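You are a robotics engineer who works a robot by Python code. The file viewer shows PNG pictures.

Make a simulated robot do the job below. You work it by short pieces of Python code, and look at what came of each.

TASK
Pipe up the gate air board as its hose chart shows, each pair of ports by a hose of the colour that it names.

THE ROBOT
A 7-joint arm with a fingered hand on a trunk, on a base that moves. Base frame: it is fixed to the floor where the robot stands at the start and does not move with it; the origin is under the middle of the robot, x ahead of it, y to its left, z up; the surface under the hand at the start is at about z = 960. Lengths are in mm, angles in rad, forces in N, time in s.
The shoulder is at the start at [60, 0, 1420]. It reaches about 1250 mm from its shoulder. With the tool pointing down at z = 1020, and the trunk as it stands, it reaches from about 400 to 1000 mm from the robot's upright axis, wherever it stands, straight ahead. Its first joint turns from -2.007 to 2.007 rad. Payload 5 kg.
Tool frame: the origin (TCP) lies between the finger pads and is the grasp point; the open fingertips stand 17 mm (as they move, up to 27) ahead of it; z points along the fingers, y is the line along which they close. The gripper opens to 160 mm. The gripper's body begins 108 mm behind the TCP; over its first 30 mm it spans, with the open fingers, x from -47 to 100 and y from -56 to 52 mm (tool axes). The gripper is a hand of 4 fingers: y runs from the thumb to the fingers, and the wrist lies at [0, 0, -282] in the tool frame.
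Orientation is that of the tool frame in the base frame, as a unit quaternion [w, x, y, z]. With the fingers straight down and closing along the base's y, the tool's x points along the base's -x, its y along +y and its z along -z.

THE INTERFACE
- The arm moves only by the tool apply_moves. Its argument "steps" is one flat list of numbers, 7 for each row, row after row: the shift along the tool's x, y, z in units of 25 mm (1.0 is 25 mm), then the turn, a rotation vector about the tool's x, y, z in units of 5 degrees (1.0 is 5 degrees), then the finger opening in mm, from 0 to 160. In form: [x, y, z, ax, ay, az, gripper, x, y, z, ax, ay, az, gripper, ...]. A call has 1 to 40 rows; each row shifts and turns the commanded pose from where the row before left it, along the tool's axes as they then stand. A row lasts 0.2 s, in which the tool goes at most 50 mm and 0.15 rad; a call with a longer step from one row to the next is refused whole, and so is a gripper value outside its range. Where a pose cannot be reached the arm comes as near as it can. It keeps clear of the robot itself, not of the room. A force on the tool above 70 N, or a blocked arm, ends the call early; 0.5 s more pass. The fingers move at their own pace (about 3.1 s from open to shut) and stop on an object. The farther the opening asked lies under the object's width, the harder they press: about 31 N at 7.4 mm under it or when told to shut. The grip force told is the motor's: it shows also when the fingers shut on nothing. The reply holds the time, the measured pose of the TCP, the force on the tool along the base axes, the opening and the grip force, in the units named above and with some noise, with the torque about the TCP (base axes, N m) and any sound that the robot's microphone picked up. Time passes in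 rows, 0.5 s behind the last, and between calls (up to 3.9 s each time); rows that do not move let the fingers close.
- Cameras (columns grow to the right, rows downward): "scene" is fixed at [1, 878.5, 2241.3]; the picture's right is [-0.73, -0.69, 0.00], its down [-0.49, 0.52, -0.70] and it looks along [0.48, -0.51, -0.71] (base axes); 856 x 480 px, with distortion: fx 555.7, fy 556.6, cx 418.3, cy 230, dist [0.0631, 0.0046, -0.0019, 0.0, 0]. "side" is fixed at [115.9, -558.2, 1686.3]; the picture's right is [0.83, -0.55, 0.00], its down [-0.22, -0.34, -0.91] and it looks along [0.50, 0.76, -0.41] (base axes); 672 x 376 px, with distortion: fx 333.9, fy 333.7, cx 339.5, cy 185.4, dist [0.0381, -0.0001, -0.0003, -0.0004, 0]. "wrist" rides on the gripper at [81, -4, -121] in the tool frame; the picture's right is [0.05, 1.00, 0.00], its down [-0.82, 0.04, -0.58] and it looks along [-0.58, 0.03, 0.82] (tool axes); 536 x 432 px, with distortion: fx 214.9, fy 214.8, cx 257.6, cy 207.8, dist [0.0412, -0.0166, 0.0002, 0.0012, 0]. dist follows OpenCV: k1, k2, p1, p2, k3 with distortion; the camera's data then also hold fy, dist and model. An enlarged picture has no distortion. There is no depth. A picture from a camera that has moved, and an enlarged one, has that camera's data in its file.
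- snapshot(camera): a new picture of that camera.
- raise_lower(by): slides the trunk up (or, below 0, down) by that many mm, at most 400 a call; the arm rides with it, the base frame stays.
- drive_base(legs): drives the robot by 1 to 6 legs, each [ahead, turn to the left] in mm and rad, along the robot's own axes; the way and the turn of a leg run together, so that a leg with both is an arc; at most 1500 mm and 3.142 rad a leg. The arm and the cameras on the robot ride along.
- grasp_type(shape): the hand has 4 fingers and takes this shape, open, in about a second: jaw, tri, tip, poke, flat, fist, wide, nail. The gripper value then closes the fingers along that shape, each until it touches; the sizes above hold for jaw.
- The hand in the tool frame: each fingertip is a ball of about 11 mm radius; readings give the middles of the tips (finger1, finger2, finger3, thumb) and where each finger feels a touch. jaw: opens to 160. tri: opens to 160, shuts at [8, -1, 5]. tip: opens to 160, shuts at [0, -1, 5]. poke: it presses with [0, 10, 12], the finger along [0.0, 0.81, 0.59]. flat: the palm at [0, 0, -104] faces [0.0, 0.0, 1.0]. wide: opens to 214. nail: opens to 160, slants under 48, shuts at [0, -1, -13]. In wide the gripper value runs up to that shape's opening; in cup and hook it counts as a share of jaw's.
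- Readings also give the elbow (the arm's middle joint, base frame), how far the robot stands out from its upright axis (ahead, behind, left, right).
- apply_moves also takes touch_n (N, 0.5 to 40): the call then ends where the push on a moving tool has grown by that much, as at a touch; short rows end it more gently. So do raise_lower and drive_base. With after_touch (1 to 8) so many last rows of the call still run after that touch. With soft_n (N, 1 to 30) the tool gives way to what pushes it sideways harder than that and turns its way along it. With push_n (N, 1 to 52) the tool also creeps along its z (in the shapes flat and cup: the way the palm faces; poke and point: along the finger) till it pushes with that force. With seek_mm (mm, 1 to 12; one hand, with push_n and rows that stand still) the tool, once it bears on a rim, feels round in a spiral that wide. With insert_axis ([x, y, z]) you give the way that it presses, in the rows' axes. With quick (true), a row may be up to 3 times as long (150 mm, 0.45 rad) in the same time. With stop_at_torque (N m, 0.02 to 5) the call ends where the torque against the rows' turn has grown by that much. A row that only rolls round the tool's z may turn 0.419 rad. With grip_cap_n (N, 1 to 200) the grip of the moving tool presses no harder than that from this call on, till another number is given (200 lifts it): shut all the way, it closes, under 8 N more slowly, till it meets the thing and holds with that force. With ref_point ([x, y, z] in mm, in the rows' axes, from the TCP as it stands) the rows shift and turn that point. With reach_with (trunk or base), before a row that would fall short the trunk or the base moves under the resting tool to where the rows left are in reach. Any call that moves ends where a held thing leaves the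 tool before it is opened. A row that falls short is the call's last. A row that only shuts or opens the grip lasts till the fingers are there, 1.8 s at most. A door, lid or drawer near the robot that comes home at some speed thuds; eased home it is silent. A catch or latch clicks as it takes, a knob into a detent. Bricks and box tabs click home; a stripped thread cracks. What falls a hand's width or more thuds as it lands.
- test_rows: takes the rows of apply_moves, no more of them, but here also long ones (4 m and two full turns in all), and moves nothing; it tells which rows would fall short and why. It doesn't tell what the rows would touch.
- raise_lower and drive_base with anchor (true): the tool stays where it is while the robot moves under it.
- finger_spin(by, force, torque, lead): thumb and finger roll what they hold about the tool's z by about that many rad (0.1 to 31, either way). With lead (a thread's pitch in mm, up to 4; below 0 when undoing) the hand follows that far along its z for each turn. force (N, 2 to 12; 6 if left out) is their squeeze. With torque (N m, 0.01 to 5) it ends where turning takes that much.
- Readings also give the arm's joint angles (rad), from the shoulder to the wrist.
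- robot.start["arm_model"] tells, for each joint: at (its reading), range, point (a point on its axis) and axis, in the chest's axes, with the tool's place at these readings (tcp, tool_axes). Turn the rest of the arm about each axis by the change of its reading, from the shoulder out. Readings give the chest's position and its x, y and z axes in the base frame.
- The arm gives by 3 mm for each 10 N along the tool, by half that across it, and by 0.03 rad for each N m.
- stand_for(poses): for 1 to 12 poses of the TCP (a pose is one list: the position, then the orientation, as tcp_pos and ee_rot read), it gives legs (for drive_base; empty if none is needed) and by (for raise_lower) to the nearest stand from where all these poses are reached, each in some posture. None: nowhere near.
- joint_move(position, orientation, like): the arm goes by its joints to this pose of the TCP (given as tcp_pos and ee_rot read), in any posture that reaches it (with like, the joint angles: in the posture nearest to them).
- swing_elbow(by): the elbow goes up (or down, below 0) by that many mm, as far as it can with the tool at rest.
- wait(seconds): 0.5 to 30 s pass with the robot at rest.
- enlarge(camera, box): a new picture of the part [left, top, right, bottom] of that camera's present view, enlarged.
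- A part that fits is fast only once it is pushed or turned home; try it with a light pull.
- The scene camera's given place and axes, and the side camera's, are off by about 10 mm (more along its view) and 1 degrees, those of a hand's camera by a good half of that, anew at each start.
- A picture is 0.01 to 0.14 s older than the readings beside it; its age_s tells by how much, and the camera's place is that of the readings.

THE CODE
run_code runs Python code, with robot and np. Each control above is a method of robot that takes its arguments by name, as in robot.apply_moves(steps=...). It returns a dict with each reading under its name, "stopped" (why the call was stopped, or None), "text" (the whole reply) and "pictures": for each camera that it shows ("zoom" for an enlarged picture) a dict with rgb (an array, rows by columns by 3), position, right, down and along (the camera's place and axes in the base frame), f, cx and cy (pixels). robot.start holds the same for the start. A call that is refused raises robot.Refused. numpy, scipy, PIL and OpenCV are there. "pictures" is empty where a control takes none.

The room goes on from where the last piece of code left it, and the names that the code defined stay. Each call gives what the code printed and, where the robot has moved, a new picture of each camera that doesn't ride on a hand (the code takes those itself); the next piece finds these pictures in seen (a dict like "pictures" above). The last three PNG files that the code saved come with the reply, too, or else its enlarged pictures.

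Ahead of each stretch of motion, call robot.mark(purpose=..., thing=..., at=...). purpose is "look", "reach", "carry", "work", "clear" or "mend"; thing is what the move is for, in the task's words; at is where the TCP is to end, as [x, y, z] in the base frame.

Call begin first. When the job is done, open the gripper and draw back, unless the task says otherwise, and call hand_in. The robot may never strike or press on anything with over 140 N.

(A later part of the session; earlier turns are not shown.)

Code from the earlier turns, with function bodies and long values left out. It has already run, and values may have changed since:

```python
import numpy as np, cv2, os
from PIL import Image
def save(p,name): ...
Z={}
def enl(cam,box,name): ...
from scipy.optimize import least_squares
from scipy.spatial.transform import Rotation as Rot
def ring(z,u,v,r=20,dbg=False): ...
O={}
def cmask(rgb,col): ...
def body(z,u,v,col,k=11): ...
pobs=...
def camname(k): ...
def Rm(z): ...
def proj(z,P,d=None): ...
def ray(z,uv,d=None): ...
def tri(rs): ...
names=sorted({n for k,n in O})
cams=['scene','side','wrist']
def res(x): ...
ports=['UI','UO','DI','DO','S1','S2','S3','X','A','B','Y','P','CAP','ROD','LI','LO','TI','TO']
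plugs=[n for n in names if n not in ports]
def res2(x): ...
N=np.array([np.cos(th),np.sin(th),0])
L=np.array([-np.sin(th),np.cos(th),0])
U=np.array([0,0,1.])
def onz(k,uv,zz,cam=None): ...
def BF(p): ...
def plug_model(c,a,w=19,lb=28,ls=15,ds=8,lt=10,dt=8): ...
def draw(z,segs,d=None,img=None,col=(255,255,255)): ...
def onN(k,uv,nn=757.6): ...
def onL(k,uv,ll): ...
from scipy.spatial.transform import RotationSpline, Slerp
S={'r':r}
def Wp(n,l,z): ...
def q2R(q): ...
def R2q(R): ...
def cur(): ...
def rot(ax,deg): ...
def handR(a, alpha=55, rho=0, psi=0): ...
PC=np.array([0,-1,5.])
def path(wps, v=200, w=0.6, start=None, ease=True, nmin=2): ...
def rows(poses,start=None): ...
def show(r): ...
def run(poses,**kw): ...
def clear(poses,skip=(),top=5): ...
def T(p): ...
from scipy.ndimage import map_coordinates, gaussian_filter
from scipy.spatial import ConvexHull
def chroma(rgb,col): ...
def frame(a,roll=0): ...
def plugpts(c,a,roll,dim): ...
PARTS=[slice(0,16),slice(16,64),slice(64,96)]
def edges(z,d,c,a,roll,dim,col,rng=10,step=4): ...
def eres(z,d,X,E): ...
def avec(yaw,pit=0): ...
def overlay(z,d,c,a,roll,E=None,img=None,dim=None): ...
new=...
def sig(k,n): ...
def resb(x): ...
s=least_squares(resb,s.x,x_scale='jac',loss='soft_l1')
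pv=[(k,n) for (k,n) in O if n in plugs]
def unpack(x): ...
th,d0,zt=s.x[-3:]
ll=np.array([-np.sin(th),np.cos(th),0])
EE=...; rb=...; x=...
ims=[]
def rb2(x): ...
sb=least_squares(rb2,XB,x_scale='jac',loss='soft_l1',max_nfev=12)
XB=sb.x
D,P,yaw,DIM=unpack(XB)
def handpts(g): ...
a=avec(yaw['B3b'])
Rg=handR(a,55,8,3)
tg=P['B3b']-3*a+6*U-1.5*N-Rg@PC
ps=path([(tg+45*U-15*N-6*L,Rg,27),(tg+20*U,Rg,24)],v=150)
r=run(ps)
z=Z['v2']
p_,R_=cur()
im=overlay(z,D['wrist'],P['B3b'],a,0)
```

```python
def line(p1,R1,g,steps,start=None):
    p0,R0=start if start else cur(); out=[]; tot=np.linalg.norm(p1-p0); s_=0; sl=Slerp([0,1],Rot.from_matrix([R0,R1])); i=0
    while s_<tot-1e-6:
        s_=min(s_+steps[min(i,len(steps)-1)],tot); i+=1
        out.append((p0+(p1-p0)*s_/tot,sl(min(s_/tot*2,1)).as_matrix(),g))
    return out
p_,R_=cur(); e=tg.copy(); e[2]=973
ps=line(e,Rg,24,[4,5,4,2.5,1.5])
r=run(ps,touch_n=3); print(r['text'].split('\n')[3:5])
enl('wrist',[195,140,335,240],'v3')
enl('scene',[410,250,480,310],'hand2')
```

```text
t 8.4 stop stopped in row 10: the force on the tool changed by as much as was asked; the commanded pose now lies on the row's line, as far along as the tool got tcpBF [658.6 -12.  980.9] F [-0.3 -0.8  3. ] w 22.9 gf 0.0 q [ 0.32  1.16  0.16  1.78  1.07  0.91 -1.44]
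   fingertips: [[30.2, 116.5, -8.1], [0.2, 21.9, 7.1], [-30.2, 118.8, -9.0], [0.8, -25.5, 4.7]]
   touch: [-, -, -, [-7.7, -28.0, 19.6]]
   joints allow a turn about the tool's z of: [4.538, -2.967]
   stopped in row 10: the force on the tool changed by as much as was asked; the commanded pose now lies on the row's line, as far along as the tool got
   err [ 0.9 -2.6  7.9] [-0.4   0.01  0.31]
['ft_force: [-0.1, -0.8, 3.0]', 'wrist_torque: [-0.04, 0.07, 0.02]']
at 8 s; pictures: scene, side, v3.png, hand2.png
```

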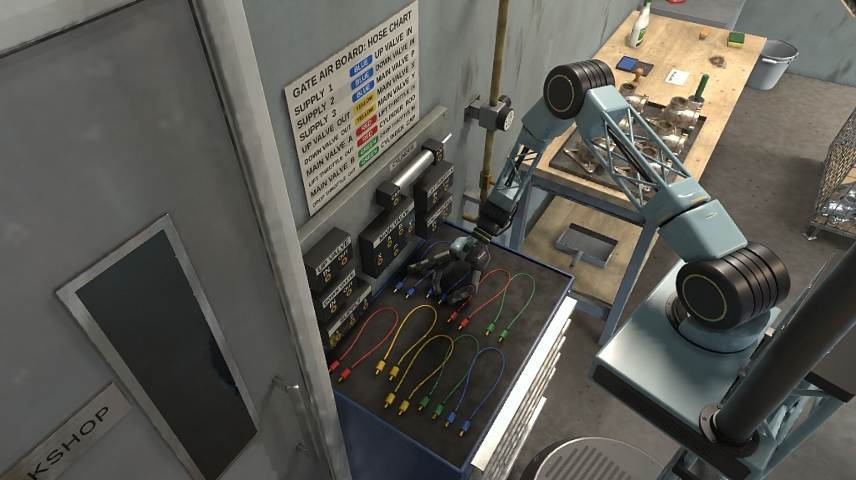

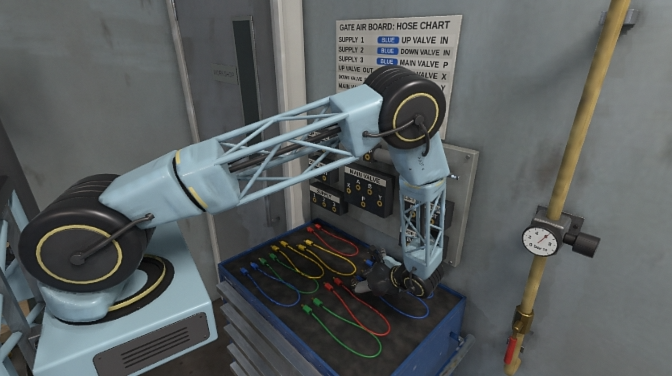

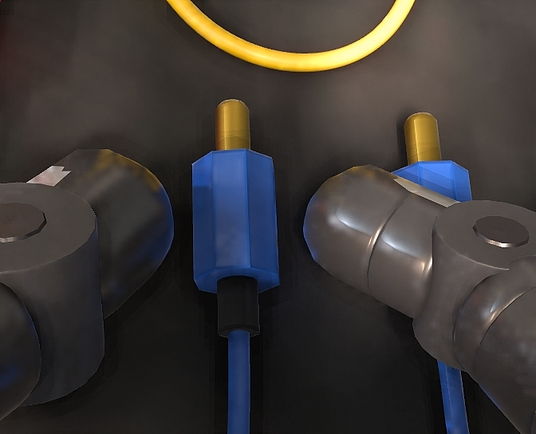

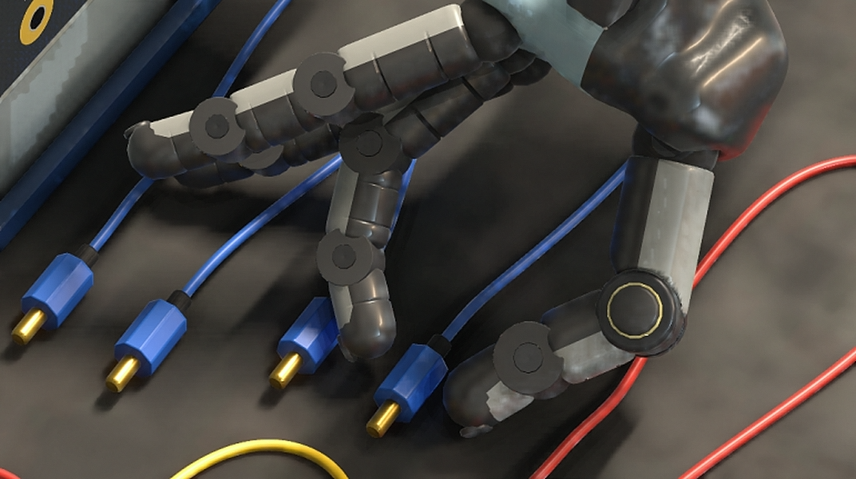

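```python
def fitplug(views,col,c0,yaw0,pit0=0,roll0=0,fixz=None,rngs=(14,8,4,3),prior=(8,.3,.3,.5)):
    x0=np.array([*c0,yaw0,pit0,roll0],float); x=x0.copy(); sg=np.array([prior[0]]*3+list(prior[1:]))
    if fixz is not None: x0[2]=x[2]=fixz; sg[2]=0.3; sg[4]=0.01
    for rng in rngs:
        Es=[edges(z,d,x[:3],avec(x[3],x[4]),x[5],DIM,col,rng) for z,d in views]
        def f(x):
            X=plugpts(x[:3],avec(x[3],x[4]),x[5],DIM)
            return np.concatenate([eres(z,d,X,E)/0.8 for (z,d),E in zip(views,Es)]+[(x-x0)/sg])
        s_=least_squares(f,x,loss='cauchy',x_scale=[1,1,1,.03,.03,.05]); x=s_.x
    rs=f(x)[:-6]; C=np.linalg.inv(s_.jac.T@s_.jac)
    return x,Es,dict(n=len(rs),med=float(np.median(np.abs(rs))) if len(rs) else 9,sd=np.sqrt(np.diag(C)).round(2))
DIM=np.array([16,24,6.75,13.95])
x,Es,inf=fitplug([(Z['v3'],D['wrist'])],'B',P['B3b']-4*U,np.pi/2); print(BF(x[:3]),np.degrees(x[3:]).round(1),inf)
x,Es,inf=fitplug([(Z['v2'],D['wrist'])],'B',P['B3b']-4*U,np.pi/2); print(BF(x[:3]),np.degrees(x[3:]).round(1),inf)
p_,R_=cur()
r=run([(p_,R_,0),(p_,R_,0),(p_,R_,0)],grip_cap_n=12)
enl('wrist',[195,140,335,240],'v4')
enl('scene',[410,250,480,310],'hand2')
```

```text
[659.4  -2.1 971.3] [89.6 -0.1 -5.7] {'n': 108, 'med': 0.3796946363133829, 'sd': array([0.08, 0.24, 0.58, 0.  , 0.01, 0.02])}
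[659.5  -1.4 970.6] [89.9  1.4 -2.1] {'n': 99, 'med': 0.3124851330595321, 'sd': array([0.08, 0.27, 0.65, 0.  , 0.01, 0.02])}
t 10.4 stop None tcpBF [659.  -12.4 982.1] F [0.7 0.8 4.5] w 5.7 gf 11.6 q [ 0.32  1.16  0.16  1.78  1.07  0.91 -1.44]
   mean force: [0.11, 0.1, 2.12]
   fingertips: [[30.5, 101.7, 1.6], [-0.2, 7.9, 3.8], [-29.6, 101.2, 1.7], [0.3, -11.3, 1.0]]
   touch: [-, [-3.3, 2.7, 8.5], -, [-3.6, -6.0, 5.4]]
   joints allow a turn about the tool's z of: [4.538, -2.967]
   err [ 0.4 -0.4  1.2] [ 0.3  -0.05 -0.01]
at 10 s; pictures: scene, side, v4.png, hand2.png
```

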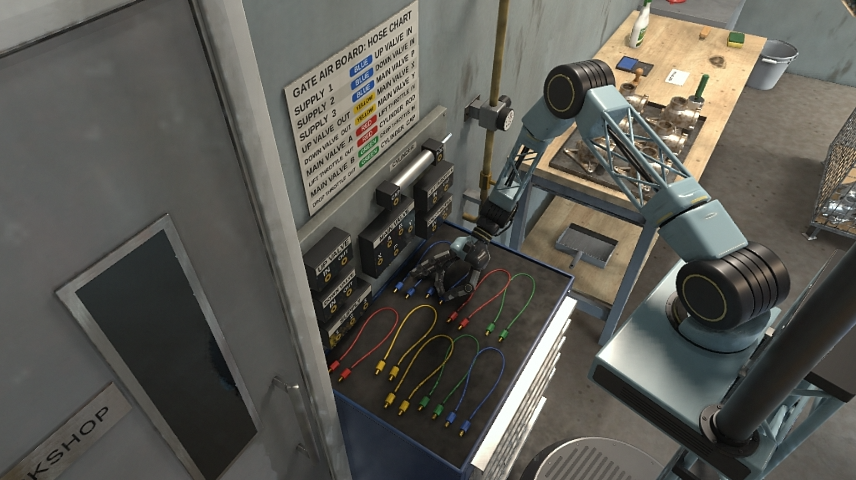

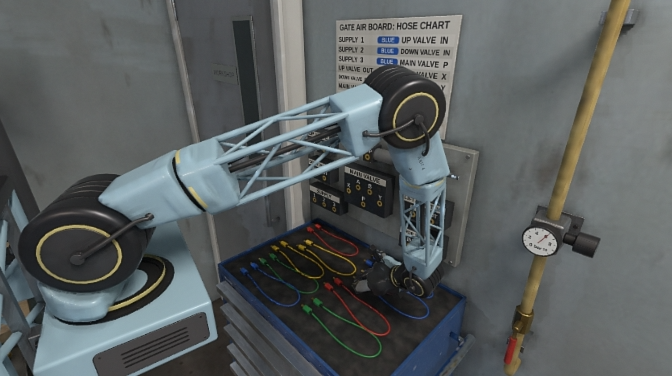

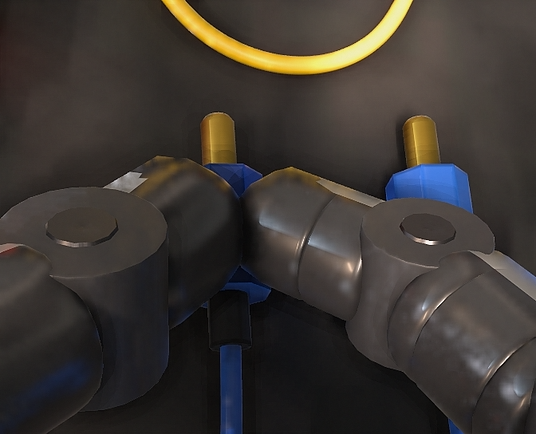

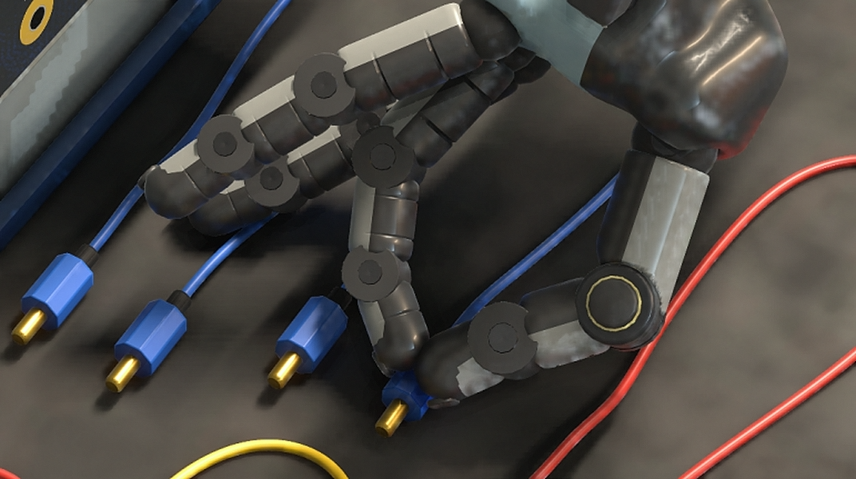

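```python
enl('scene',[425,280,465,310],'hand2')
enl('wrist',[215,155,305,225],'v5')
x,Es,inf=fitplug([(Z['v5'],D['wrist']),(Z['hand2'],D['scene'])],'B',P['B3b']-2*U-2*N,np.pi/2,rngs=(25,14,8,4,3)); print(BF(x[:3]),np.degrees(x[3:]).round(1),inf)
p_,R_=cur()
ims=[]
for k,c in (('v5','wrist'),('hand2','scene')):
    z=Z[k]; im=overlay(z,D[c],x[:3],avec(x[3],x[4]),x[5])
    for f in (1,3):
        cc=p_+R_@np.array(r['fingertips'][f]); uv=proj(z,cc,D[c]); rad=11*z['f']/np.linalg.norm(cc-z['position']); cv2.circle(im,tuple(uv.round().astype(int)),int(rad),(0,255,0),1)
    Image.fromarray(im).save('o_'+c+'.png')
for f in range(4): print(BF(p_+R_@np.array(r['fingertips'][f])))
print(r['text'])
```

```text
[657.5  -5.  970.1] [91.6 -1.2 -2.8] {'n': 68, 'med': 0.47441991469333633, 'sd': array([0.06, 0.05, 0.11, 0.  , 0.01, 0.02])}
[ 757.2    1.8 1020.1]
[667.3  -9.8 980.9]
[761.9 -32.9 971.3]
[647.9 -10.8 980.2]
time: 10.4
tcp_pos: [648.7, 116.9, 982.1]
ee_rot: [-0.308, 0.553, 0.692, 0.347]
ft_force: [0.5, 0.9, 4.5]
mean force: [0.11, 0.1, 2.12]
wrist_torque: [0.01, -0.03, -0.01]
width: 5.7
grasp_force: 11.6
shape: tip
fingertips: [[30.5, 101.7, 1.6], [-0.2, 7.9, 3.8], [-29.6, 101.2, 1.7], [0.3, -11.3, 1.0]]
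touch: [-, [-3.3, 2.7, 8.5], -, [-3.6, -6.0, 5.4]]
joint angles: [0.319, 1.161, 0.162, 1.782, 1.068, 0.906, -1.436]
elbow: [513.1, -143.2, 1580.5]
joints allow a turn about the tool's z of: [4.538, -2.967]
trunk travel left (down, up): [-775.0, 215.0]
robot x, y, heading: [-0.9, 2.1, 0.002]
stands out: [771.0, 310.0, 350.0, 350.0]
chest position: [1.1, 0.1, 1419.7]
chest axes: [[1.0, 0.0, 0.0], [0.0, 1.0, 0.0], [0.0, 0.0, 1.0]]
at 10 s; pictures: v5.png, o_wrist.png, o_scene.png
```

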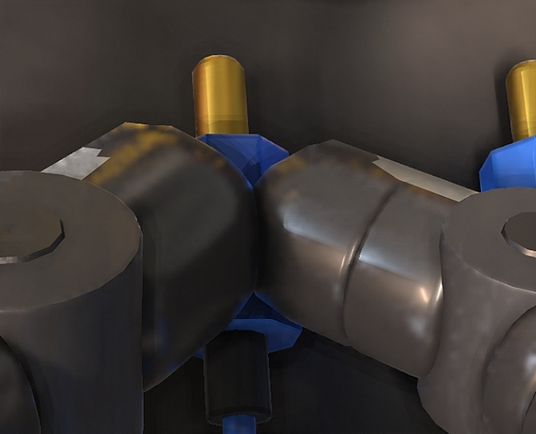

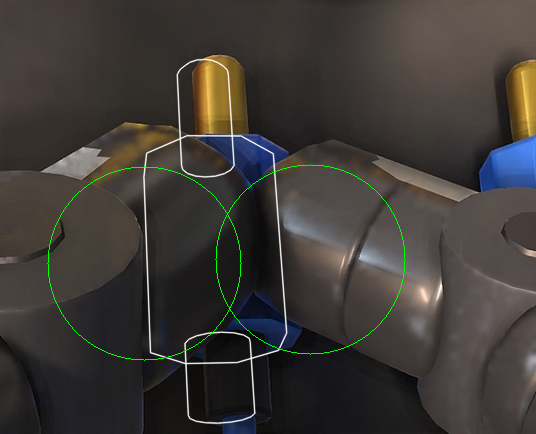

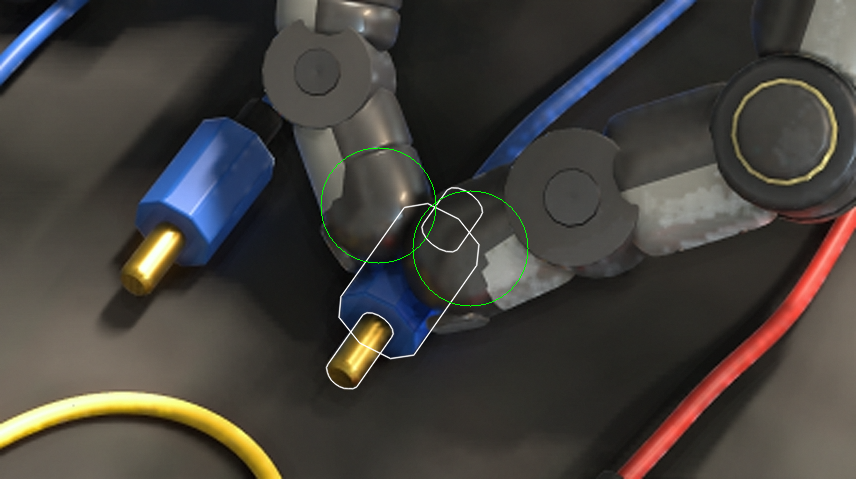

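```python
for k in ['v3','v4','v5']: print(k,BF(Z[k]['position']),Rm(Z[k]).round(4).tolist(),Z[k]['f'],Z[k]['cx'],Z[k]['cy'])
for i in range(4):
    z=robot.enlarge(camera='wrist',box=[215,155,305,225])['pictures']['zoom']; print(BF(z['position']),z['along'],z['right'])
tipa=P['B3a']+26*L-2*U
for k in ['v2','v3','v4','v5']: print(k,proj(Z[k],tipa,D['wrist']).round(1))
enl('wrist',[300,90,420,200],'v6'); z=Z['v6']
im=None
for n in ['B2a','B2b','B3a']: im=overlay(z,D['wrist'],P[n]-2*U,avec(yaw[n]),0,None,im)
Image.fromarray(im).save('o1.png')
```

```text
v3 [ 632.1  -62.7 1115. ] [[0.9681, 0.1749, 0.1797], [0.2259, -0.9194, -0.322], [0.1089, 0.3522, -0.9296]] 826.6 240.1 285.0
v4 [ 634.1  -62.6 1114.7] [[0.9677, 0.1757, 0.1803], [0.227, -0.9188, -0.3229], [0.1089, 0.3534, -0.9291]] 826.6 240.1 285.0
v5 [ 634.1  -62.6 1114.7] [[0.9677, 0.1757, 0.1803], [0.227, -0.9188, -0.3229], [0.1089, 0.3534, -0.9291]] 1282.3 253.9 322.8
[ 634.1  -62.6 1114.7] [ 0.1089  0.3534 -0.9291] [0.9677 0.1757 0.1803]
[ 634.1  -62.6 1114.7] [ 0.1089  0.3534 -0.9291] [0.9677 0.1757 0.1803]
[ 634.1  -62.6 1114.7] [ 0.1089  0.3534 -0.9291] [0.9677 0.1757 0.1803]
[ 634.1  -62.6 1114.7] [ 0.1089  0.3534 -0.9291] [0.9677 0.1757 0.1803]
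v2 [377.  170.1]
v3 [413.1 120.3]
v4 [404.4 120.2]
v5 [508.8  67.1]
at 10 s; pictures: v6.png, o1.png
```

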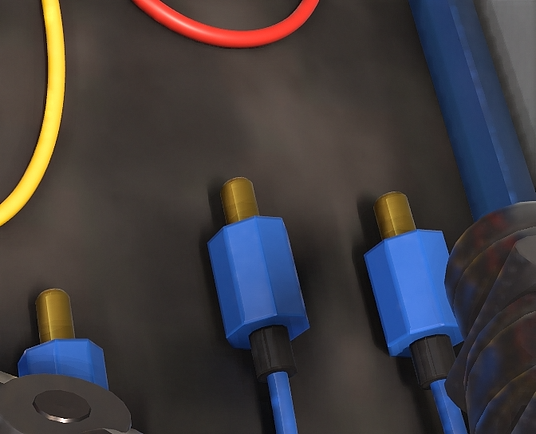

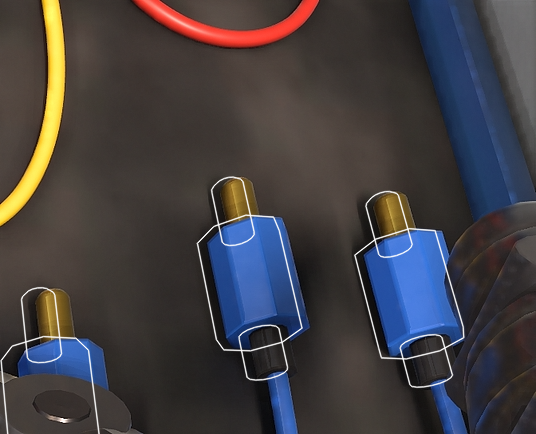

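```python
robot.mark(purpose='carry',thing='plug of a blue hose, to SUPPLY 3',at=(P['S3']-22*N).round().tolist())
p_,R_=cur()
r=run(line(p_+26*U,R_,0,[4,7,8,7]))
enl('scene',[425,272,470,306],'hand2')
enl('wrist',[215,155,305,225],'v5')
```

```text
t 11.7 stop None tcpBF [ 658.4  -11.9 1005.9] F [ 0.6 -0.2 -0.2] w 3.1 gf 6.1 q [ 0.32  1.12  0.17  1.81  1.06  0.92 -1.41]
   fingertips: [[29.5, 107.7, -2.2], [-0.6, 8.7, 4.8], [-29.5, 113.3, -6.2], [-0.5, -10.8, 2.9]]
   joints allow a turn about the tool's z of: [4.538, -3.142]
   err [-0.6  0.4 -2.2] [ 0.06  0.37 -0.17]
at 12 s; pictures: scene, side, hand2.png, v5.png
```

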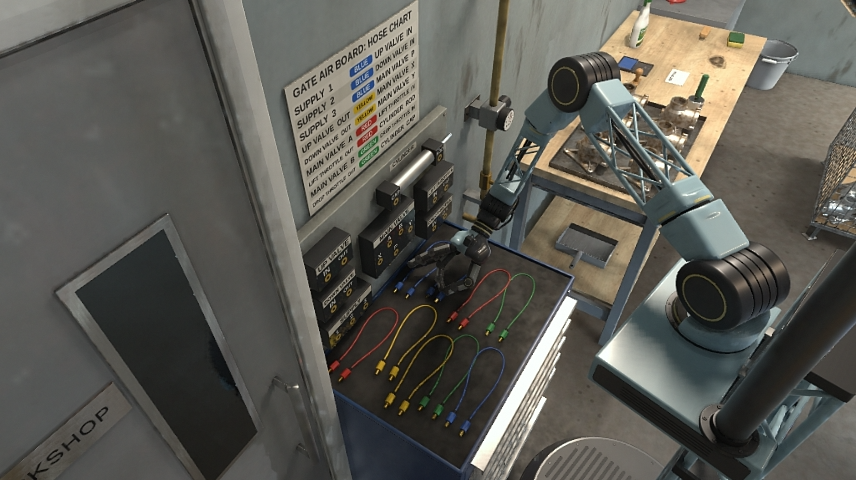

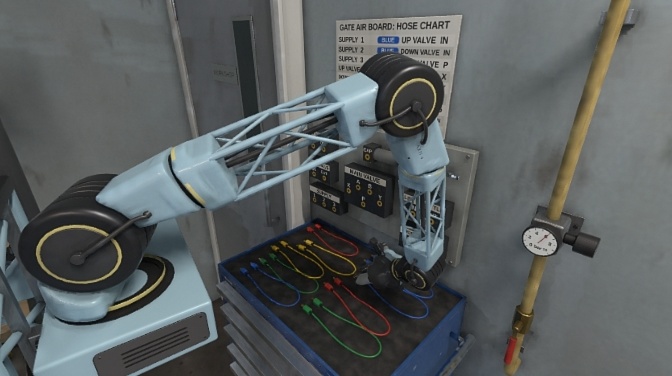

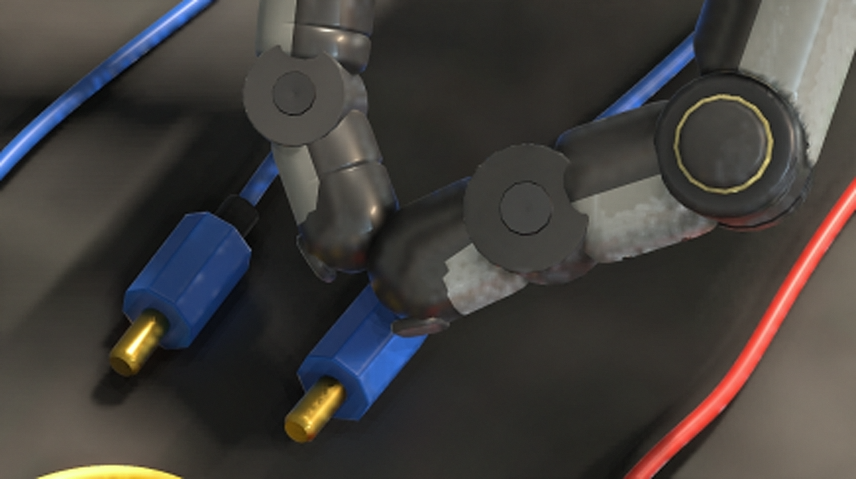

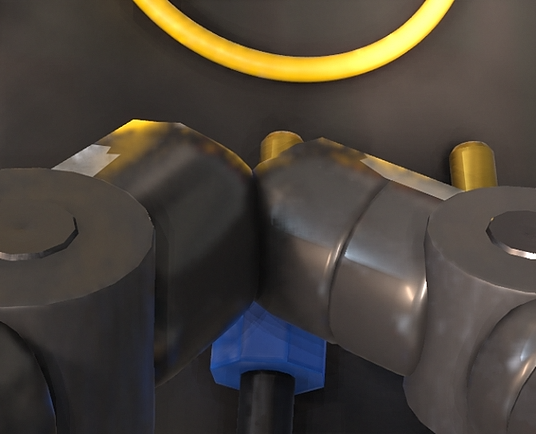

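```python
x,Es,inf=fitplug([(Z['hand2'],D['scene'])],'B',P['B3b']-2*N,np.pi/2,fixz=972,rngs=(25,14,8,4,3)); print(BF(x[:3]),np.degrees(x[3:]).round(1),inf)
robot.mark(purpose='mend',thing='plug of a blue hose, grip anew',at=[648,120,979])
c=x[:3].copy(); c[2]=968; a=avec(x[3]); Rg=handR(a,48,3.5,1)
tg=c-4*a+9*U-Rg@PC
ps=path([(tg+19*U,Rg,24)],nmin=4); ps=[(p,R,24) for p,R,g in ps]
r=run(ps)
z=enl('wrist',[195,140,335,240],'v2')
x,Es,inf=fitplug([(z,D['wrist'])],'B',c+2*U,x[3],rngs=(25,14,8,4,3)); print(BF(x[:3]),np.degrees(x[3:]).round(1),inf)
Image.fromarray(overlay(z,D['wrist'],x[:3],avec(x[3],x[4]),x[5],Es[0])).save('o1.png')
p_,R_=cur()
for f in range(4): print(BF(p_+R_@np.array(r['fingertips'][f])))
```

```text
[660.1  -5.1 972. ] [ 88.5   2.1 -17.6] {'n': 91, 'med': 0.17869582830699846, 'sd': array([0.15, 0.2 , 0.3 , 0.  , 0.01, 0.01])}
t 13.5 stop None tcpBF [660.8 -12.4 998.9] F [ 0.2  0.2 -0.6] w 23.7 gf 0.1 q [ 0.24  1.08  0.12  1.82  1.03  0.85 -1.29]
   fingertips: [[29.7, 117.7, -8.5], [0.5, 22.0, 5.6], [-30.4, 123.2, -13.3], [-0.2, -25.0, 3.8]]
   joints allow a turn about the tool's z of: [4.363, -3.316]
   err [ 0.1  0.5 -0.5] [ 0.18 -0.14 -0.21]
[ 653.9   -8.3 1004.3] [ 81.9  -0.9 -60.4] {'n': 5, 'med': 0.22926788419036714, 'sd': array([ 1.22, 12.38, 83.9 ,  0.22,  0.3 ,  3.63])}
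[ 776.9   -4.4 1034.2]
[683.1  -8.9 997. ]
[783.  -48.4 993. ]
[636.1  -8.5 994.6]
at 13 s; pictures: scene, side, v2.png, o1.png
```

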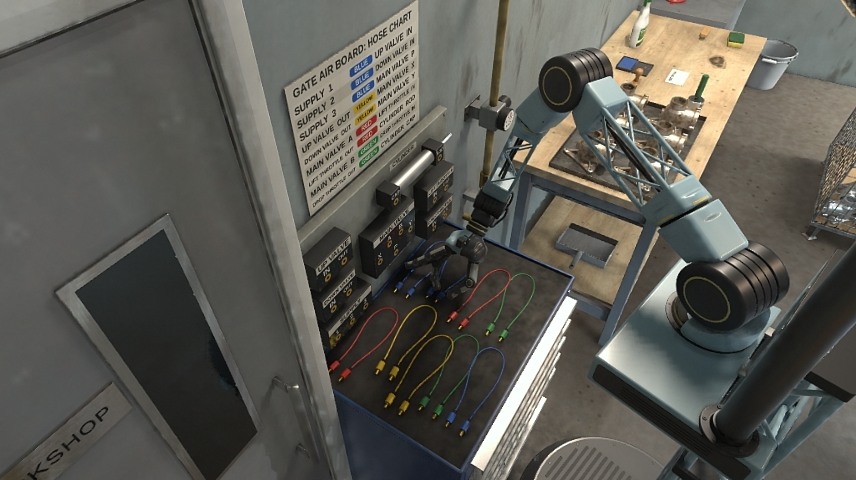

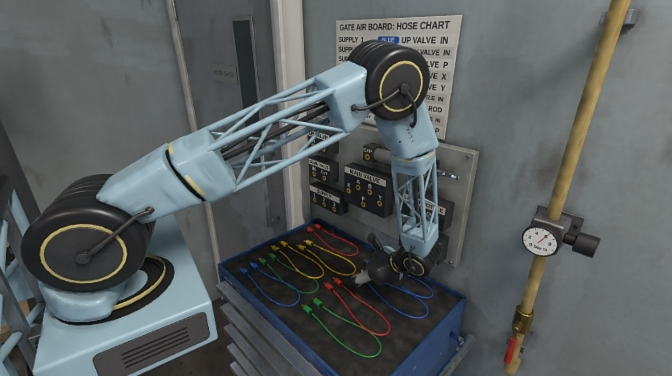

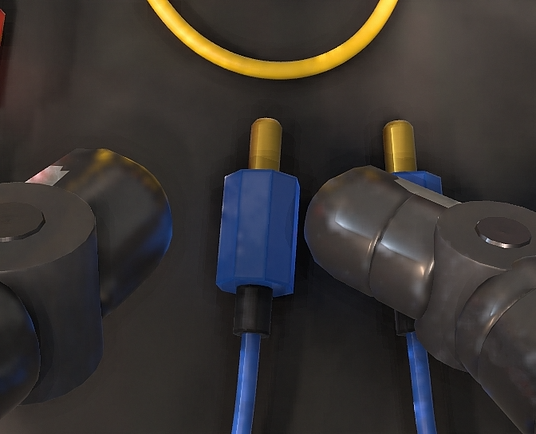

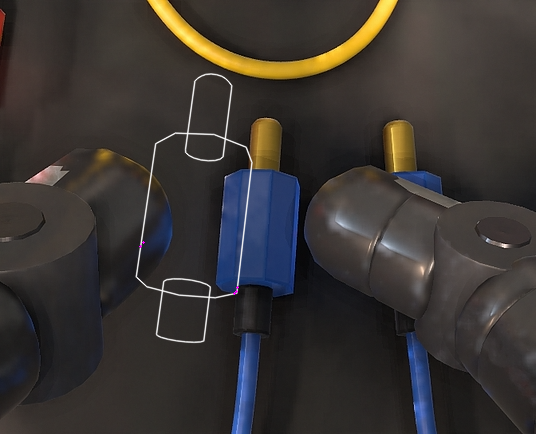

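```python
def planez(z,d,uv,zz):
    p,v=ray(z,uv,d); return p+v*(zz-p[2])/v[2]
def init_from(z,d,tip,boot,zz):
    t=planez(z,d,tip,zz); b=planez(z,d,boot,zz); a=(t-b)/np.linalg.norm(t-b)
    return b+(t-b)*(21/47), np.arctan2(a@L,a@N)
c0,y0=init_from(z,D['wrist'],(266,122),(251,333),970); print(BF(c0),np.degrees(y0))
x,Es,inf=fitplug([(z,D['wrist'])],'B',c0,y0,rngs=(8,5,3)); print(BF(x[:3]),np.degrees(x[3:]).round(1),inf)
im=overlay(z,D['wrist'],x[:3],avec(x[3],x[4]),x[5],Es[0])
im=overlay(z,D['wrist'],P['B3a']-2*U,L,0,None,im)
Image.fromarray(im).save('o1.png')
# pose of the tool as the picture gives it
r0=robot.start; zz=Z['w1']; pT=np.array(r0['tcp_pos']); 
CAMR=np.array([[0.0508,0.9987,0],[-0.8154,0.0414,-0.5775],[-0.5767,0.0295,0.8164]]); CAMP=np.array([81.2,-3.6,-121.])
def toolpose(z):
    R=Rm(z).T@CAMR; return np.array(z['position'])-R@CAMP,R
pp,RR=toolpose(z); print(BF(pp),BF(p_),np.degrees(Rot.from_matrix(RR@R_.T).as_rotvec()).round(2))
print('plug in tool',(RR.T@(x[:3]-pp)).round(1))
```

```text
[669.3  -2.1 970. ] 84.1967709844231
[669.3  -1.9 970.3] [84.   0.1  4. ] {'n': 104, 'med': 0.12992451473779457, 'sd': array([0.06, 0.18, 0.6 , 0.  , 0.02, 0.02])}
[660.6 -13.2 997.5] [660.8 -12.4 998.9] [-0.05 -0.11 -0.06]
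plug in tool [-12.8   6.3  27.1]
at 13 s; pictures: o1.png
```

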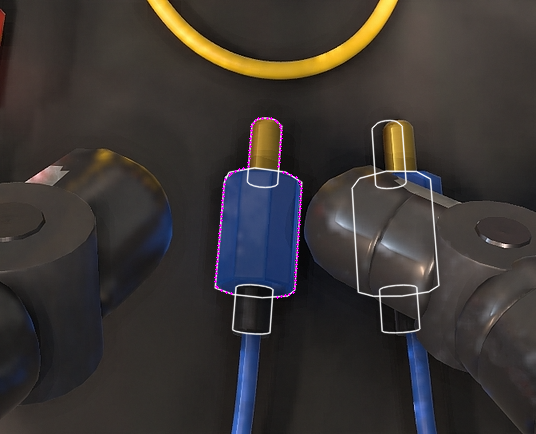

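```python
c=Wp(668.5,-2,968); a=avec(np.radians(84)); Rg=handR(a,48,3.5,1); rt=np.cross(a,U)
F2=np.array([0,22,5.6])
f_end=c+20*rt-4*a+9*U
t_end=f_end-Rg@F2
def poly(pts,R,g,step):
    out=[]; p0=cur()[0]
    for q,st in zip(pts,step):
        n=max(int(np.ceil(np.linalg.norm(q-p0)/st)),1)
        out+=[(p0+(q-p0)*(i+1)/n,R,g) for i in range(n)]; p0=q
    return out
ps=poly([t_end+11*U-9*rt,t_end,t_end-6*U],Rg,24,[5,3,1.2])
ps[0]=(ps[0][0],Slerp([0,1],Rot.from_matrix([cur()[1],Rg]))(0.5).as_matrix(),24)
r=run(ps,touch_n=8)
p_,R_=cur()
for f in range(4): print(BF(p_+R_@np.array(r['fingertips'][f])))
print(r['wrist_torque'])
enl('wrist',[195,140,335,240],'v3')
enl('scene',[415,265,475,310],'hand2')
```

```text
t 16.1 stop stopped in row 11: the force on the tool changed by as much as was asked; the commanded pose now lies on the row's line, as far along as the tool got tcpBF [665.2 -10.  981.3] F [ 0.4 -0.5  1.6] w 23.8 gf 0.1 q [ 0.26  1.1   0.14  1.83  1.1   0.79 -1.32]
   fingertips: [[30.2, 122.5, -12.4], [0.0, 23.9, 7.1], [-30.4, 123.2, -13.3], [-0.2, -25.0, 3.8]]
   touch: [-, -, -, [-8.4, -28.2, 18.9]]
   joints allow a turn about the tool's z of: [4.363, -3.316]
   stopped in row 11: the force on the tool changed by as much as was asked; the commanded pose now lies on the row's line, as far along as the tool got
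   err [-0.2 -0.5  7.9] [-0.27 -0.11  0.4 ]
[ 786.   -12.7 1019.6]
[689.8  -7.6 978. ]
[784.7 -54.3 975.5]
[640.9  -4.5 977. ]
[0.0, 0.04, -0.02]
at 16 s; pictures: scene, side, v3.png, hand2.png
```

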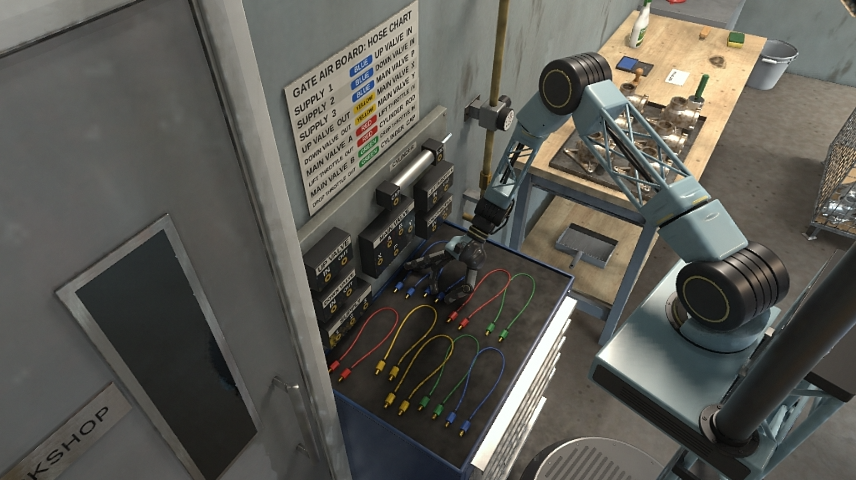

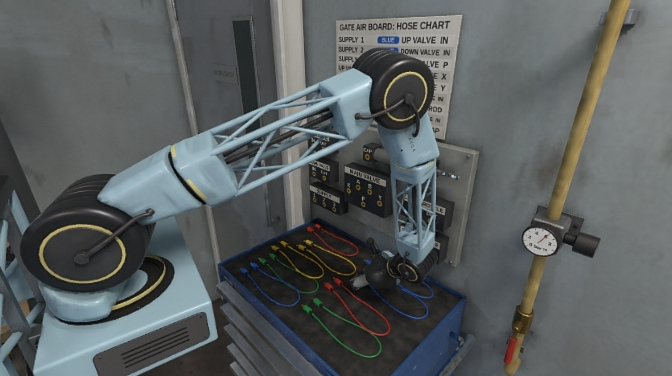

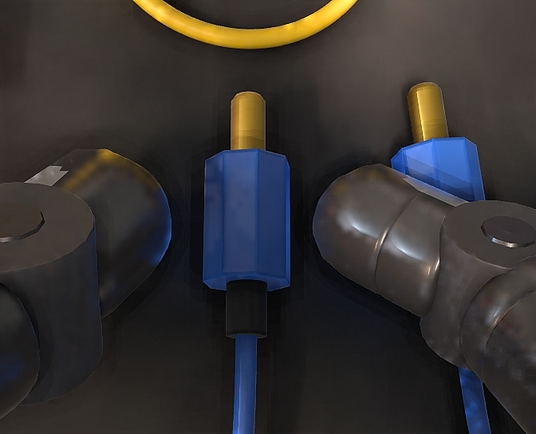

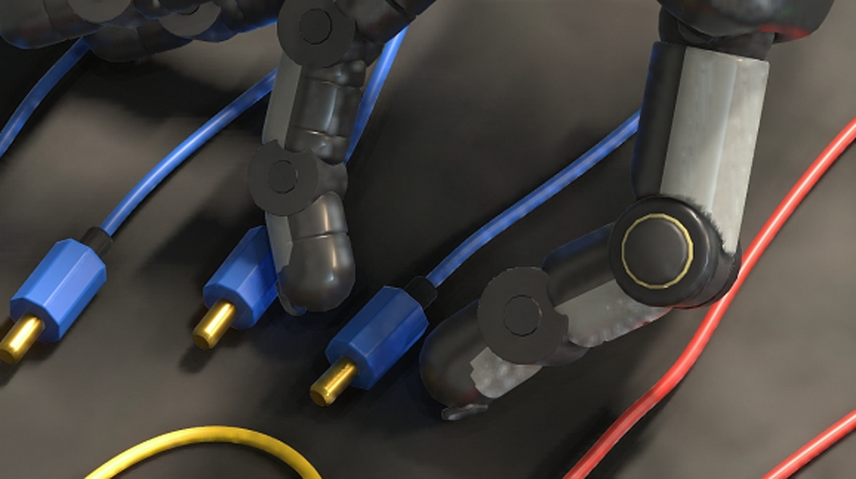

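```python
p_,R_=cur()
r=run([(p_-1.5*U,R_,24),(p_-3*U,R_,24),(p_-3*U,R_,8),(p_-3*U,R_,8),(p_-3*U,R_,8)],grip_cap_n=7)
p_,R_=cur()
for f in range(4): print(BF(p_+R_@np.array(r['fingertips'][f])))
print(r['wrist_torque'])
enl('wrist',[195,140,335,240],'v3')
enl('scene',[415,265,475,310],'hand2')
```

```text
t 18.6 stop None tcpBF [666.1  -9.6 979.4] F [ 0.1 -1.   5.1] w 11.9 gf 6.9 q [ 0.27  1.1   0.15  1.83  1.1   0.78 -1.33]
   mean force: [0.55, -0.24, 5.21]
   fingertips: [[30.3, 103.4, 1.4], [-0.8, 12.7, 4.8], [-30.1, 112.6, -4.6], [0.0, -18.3, 4.1]]
   touch: [-, [-3.4, 5.2, 6.9], [-38.1, 110.4, 0.7], [-2.9, -9.6, 7.5]]
   joints allow a turn about the tool's z of: [4.363, -3.316]
   err [0.9 0.4 1.1] [-0.04 -0.8  -0.  ]
[7.6940e+02 1.0000e-01 1.0087e+03]
[679.3  -8.1 976.6]
[776.4 -46.1 968.9]
[648.5  -4.5 975.2]
[-0.06, -0.45, 0.01]
at 19 s; pictures: scene, side, v3.png, hand2.png
```

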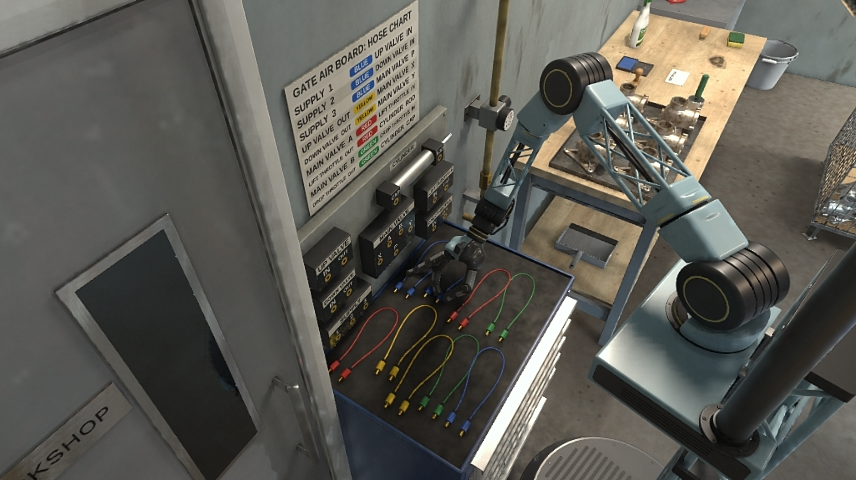

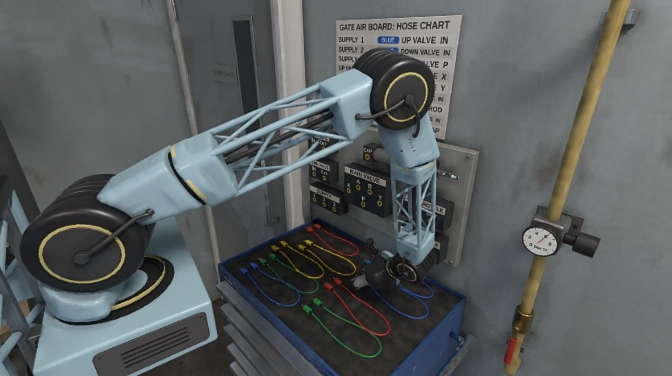

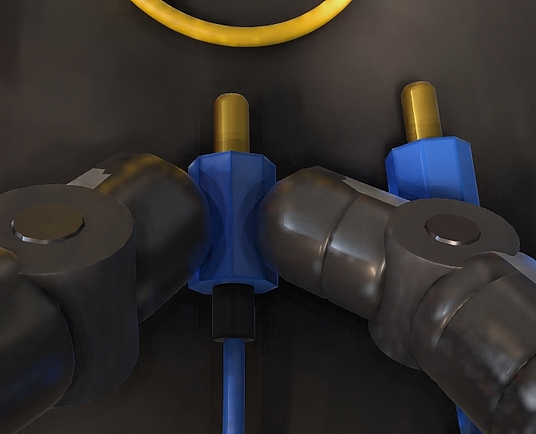

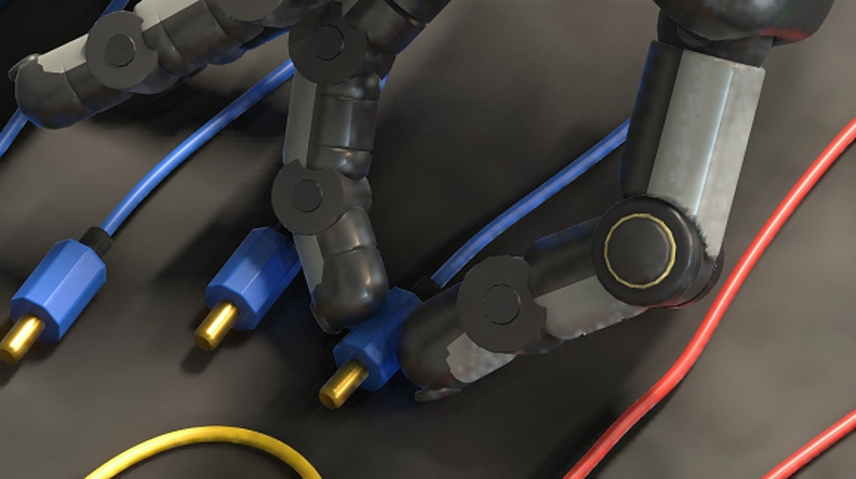

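```python
robot.mark(purpose='carry',thing='plug of a blue hose, to SUPPLY 3',at=(P['S3']-22*N).round().tolist())
p_,R_=cur()
r=run(line(p_+36*U-12*N,R_,4,[4,8,10,10,7]),grip_cap_n=10)
enl('scene',[425,262,485,307],'hand2')
enl('wrist',[195,140,335,240],'v3')
```

```text
t 20.1 stop None tcpBF [ 654.1  -11.3 1015.5] F [-0.  -0.1 -0.5] w 9.9 gf 4.4 q [ 0.28  1.03  0.15  1.89  1.09  0.79 -1.3 ]
   fingertips: [[29.4, 108.8, -2.4], [-0.3, 12.9, 6.1], [-30.0, 102.1, 1.0], [0.0, -17.2, 4.1]]
   touch: [-, [-2.7, 6.0, 7.4], -, [-2.3, -7.2, 7.0]]
   joints allow a turn about the tool's z of: [4.363, -3.316]
   err [ 0.  -1.7  0.1] [0.04 0.74 0.15]
at 20 s; pictures: scene, side, hand2.png, v3.png
```

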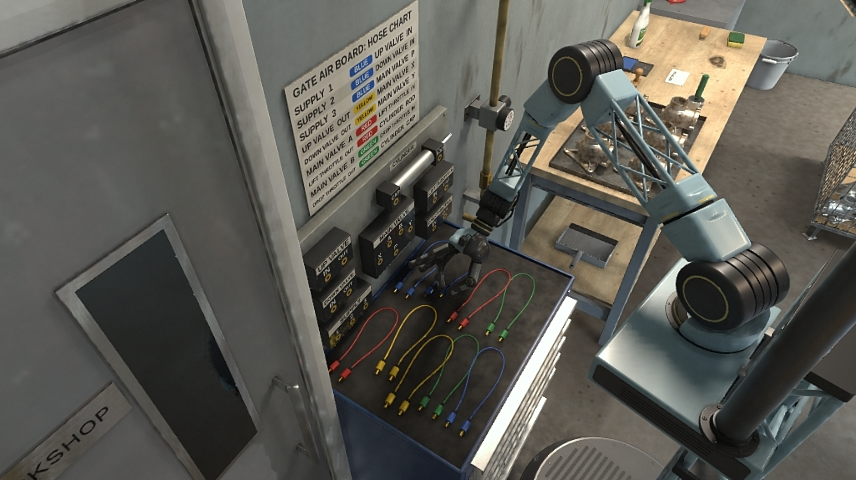

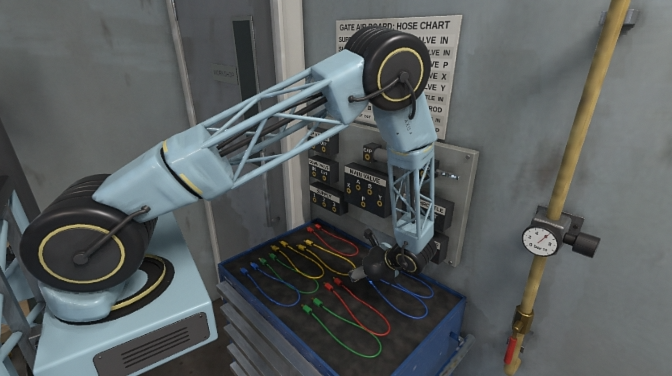

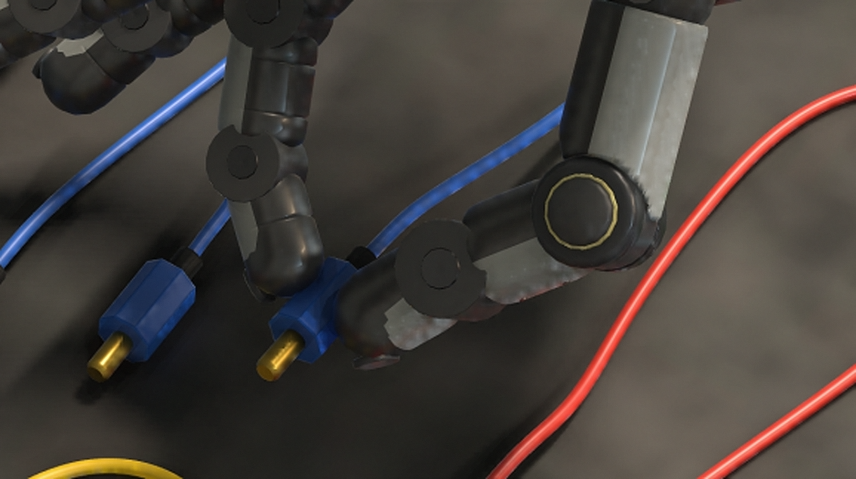

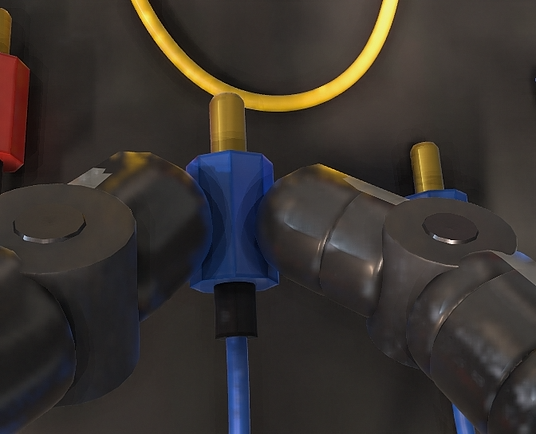

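```python
def still(n,g,**kw):
    r=robot.apply_moves(steps=[0,0,0,0,0,0,g]*n,**kw); S['r']=r; S['g']=g; show(r); return r
r=still(2,0,grip_cap_n=22)
enl('scene',[425,262,485,307],'hand2')
enl('wrist',[195,140,335,240],'v3')
```

```text
t 21.3 stop None tcpBF [ 654.1  -11.3 1015.3] F [ 0.2 -0.1 -0.3] w 8.8 gf 10.0 q [ 0.28  1.03  0.15  1.89  1.09  0.79 -1.3 ]
   mean force: [-0.08, -0.29, -0.14]
   fingertips: [[29.4, 104.1, 0.8], [-0.1, 12.3, 6.7], [-30.0, 95.8, 4.7], [0.0, -17.2, 4.1]]
   touch: [-, [-3.2, 5.7, 7.6], -, [-1.6, -7.6, 7.1]]
   joints allow a turn about the tool's z of: [4.363, -3.316]
at 21 s; pictures: scene, side, hand2.png, v3.png
```

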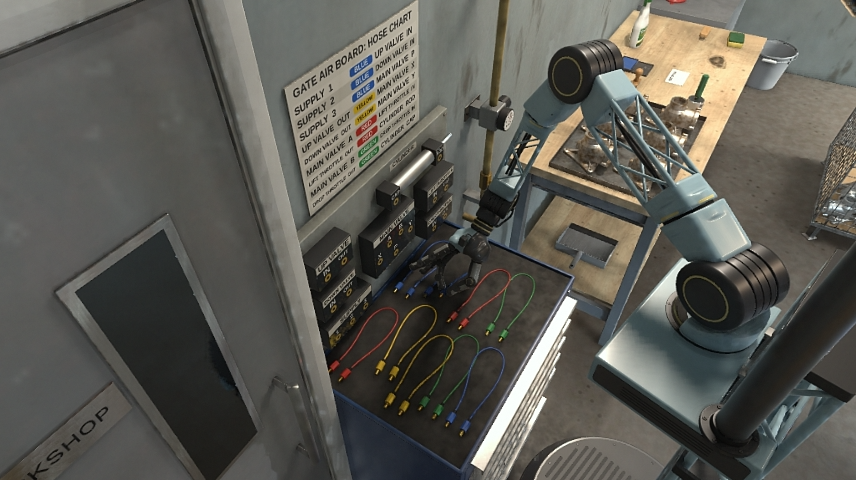

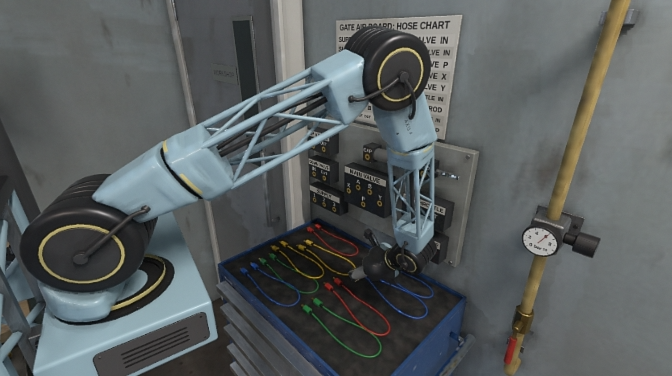

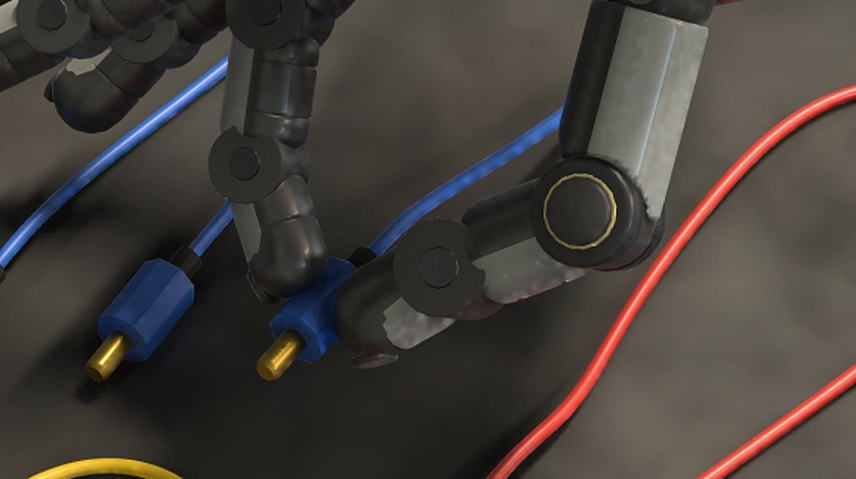

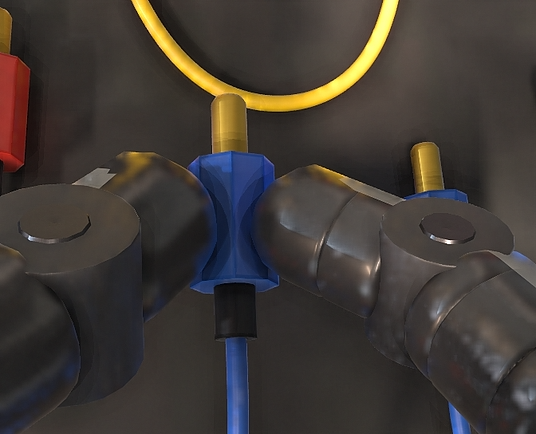

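```python
def inhand(zw,col,zs=None,x0=None,show_=True,dsc=None):
    # plug pose in the tool frame, from the hand camera (and a fixed camera for the pitch)
    pp,RR=toolpose(zw); al=np.radians(48)
    if x0 is None: x0=(np.array([-2.5,-1.5,12.5]),np.array([np.cos(al),0,np.sin(al)]))
    c=pp+RR@x0[0]; a=RR@x0[1]
    x=np.array([*c,np.arctan2(a@L,a@N),np.arcsin(a[2]),0,0,0,0]); xi=x.copy()
    sg=np.array([4,4,4,.2,.2,.4,2.5,2.5,2.5])
    for rng in (16,10,6,4,3):
        Ew=edges(zw,D['wrist'],x[:3],avec(x[3],x[4]),x[5],DIM,col,rng)
        Es_=edges(zs,dsc,x[:3]+x[6:],avec(x[3],x[4]),x[5],DIM,col,rng*1.2) if zs is not None else None
        def f(x):
            X=plugpts(x[:3],avec(x[3],x[4]),x[5],DIM); r=[eres(zw,D['wrist'],X,Ew)/0.7]
            if zs is not None: r.append(eres(zs,dsc,X+x[6:],Es_)/1.0)
            return np.concatenate(r+[(x-xi)/sg])
        s_=least_squares(f,x,loss='cauchy',x_scale=[1,1,1,.03,.03,.05,1,1,1]); x=s_.x
    a=avec(x[3],x[4]); ct=RR.T@(x[:3]-pp); at=RR.T@a
    sd=np.sqrt(np.diag(np.linalg.inv(s_.jac.T@s_.jac)))
    print('in hand c',ct.round(1),'alpha %.1f side %.1f'%(np.degrees(np.arctan2(at[2],at[0])),np.degrees(np.arcsin(at[1]))),'sd',sd[:3].round(1),np.degrees(sd[3:5]).round(1),'off',x[6:].round(1),'n',len(Ew),0 if zs is None else len(Es_))
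    if show_:
        im=overlay(zw,D['wrist'],x[:3],a,x[5],Ew)
        if zs is not None:
            i2=overlay(zs,dsc,x[:3]+x[6:],a,x[5],Es_); i2=cv2.resize(i2,(int(i2.shape[1]*im.shape[0]/i2.shape[0]),im.shape[0])); im=np.hstack([im,i2])
        Image.fromarray(im).save('ih.png')
    return ct,at
zw=enl('wrist',[210,150,299,222],'v5')
ct,at=inhand(zw,'B',Z['hand2'],dsc=D['scene'])
```

```text
in hand c [-1.6  0.2 12.6] alpha 47.2 side -3.3 sd [0.  0.1 0.2] [0.1 0.3] off [-0.4 -2.2 -1.6] n 92 54
at 21 s; pictures: v5.png, ih.png
```

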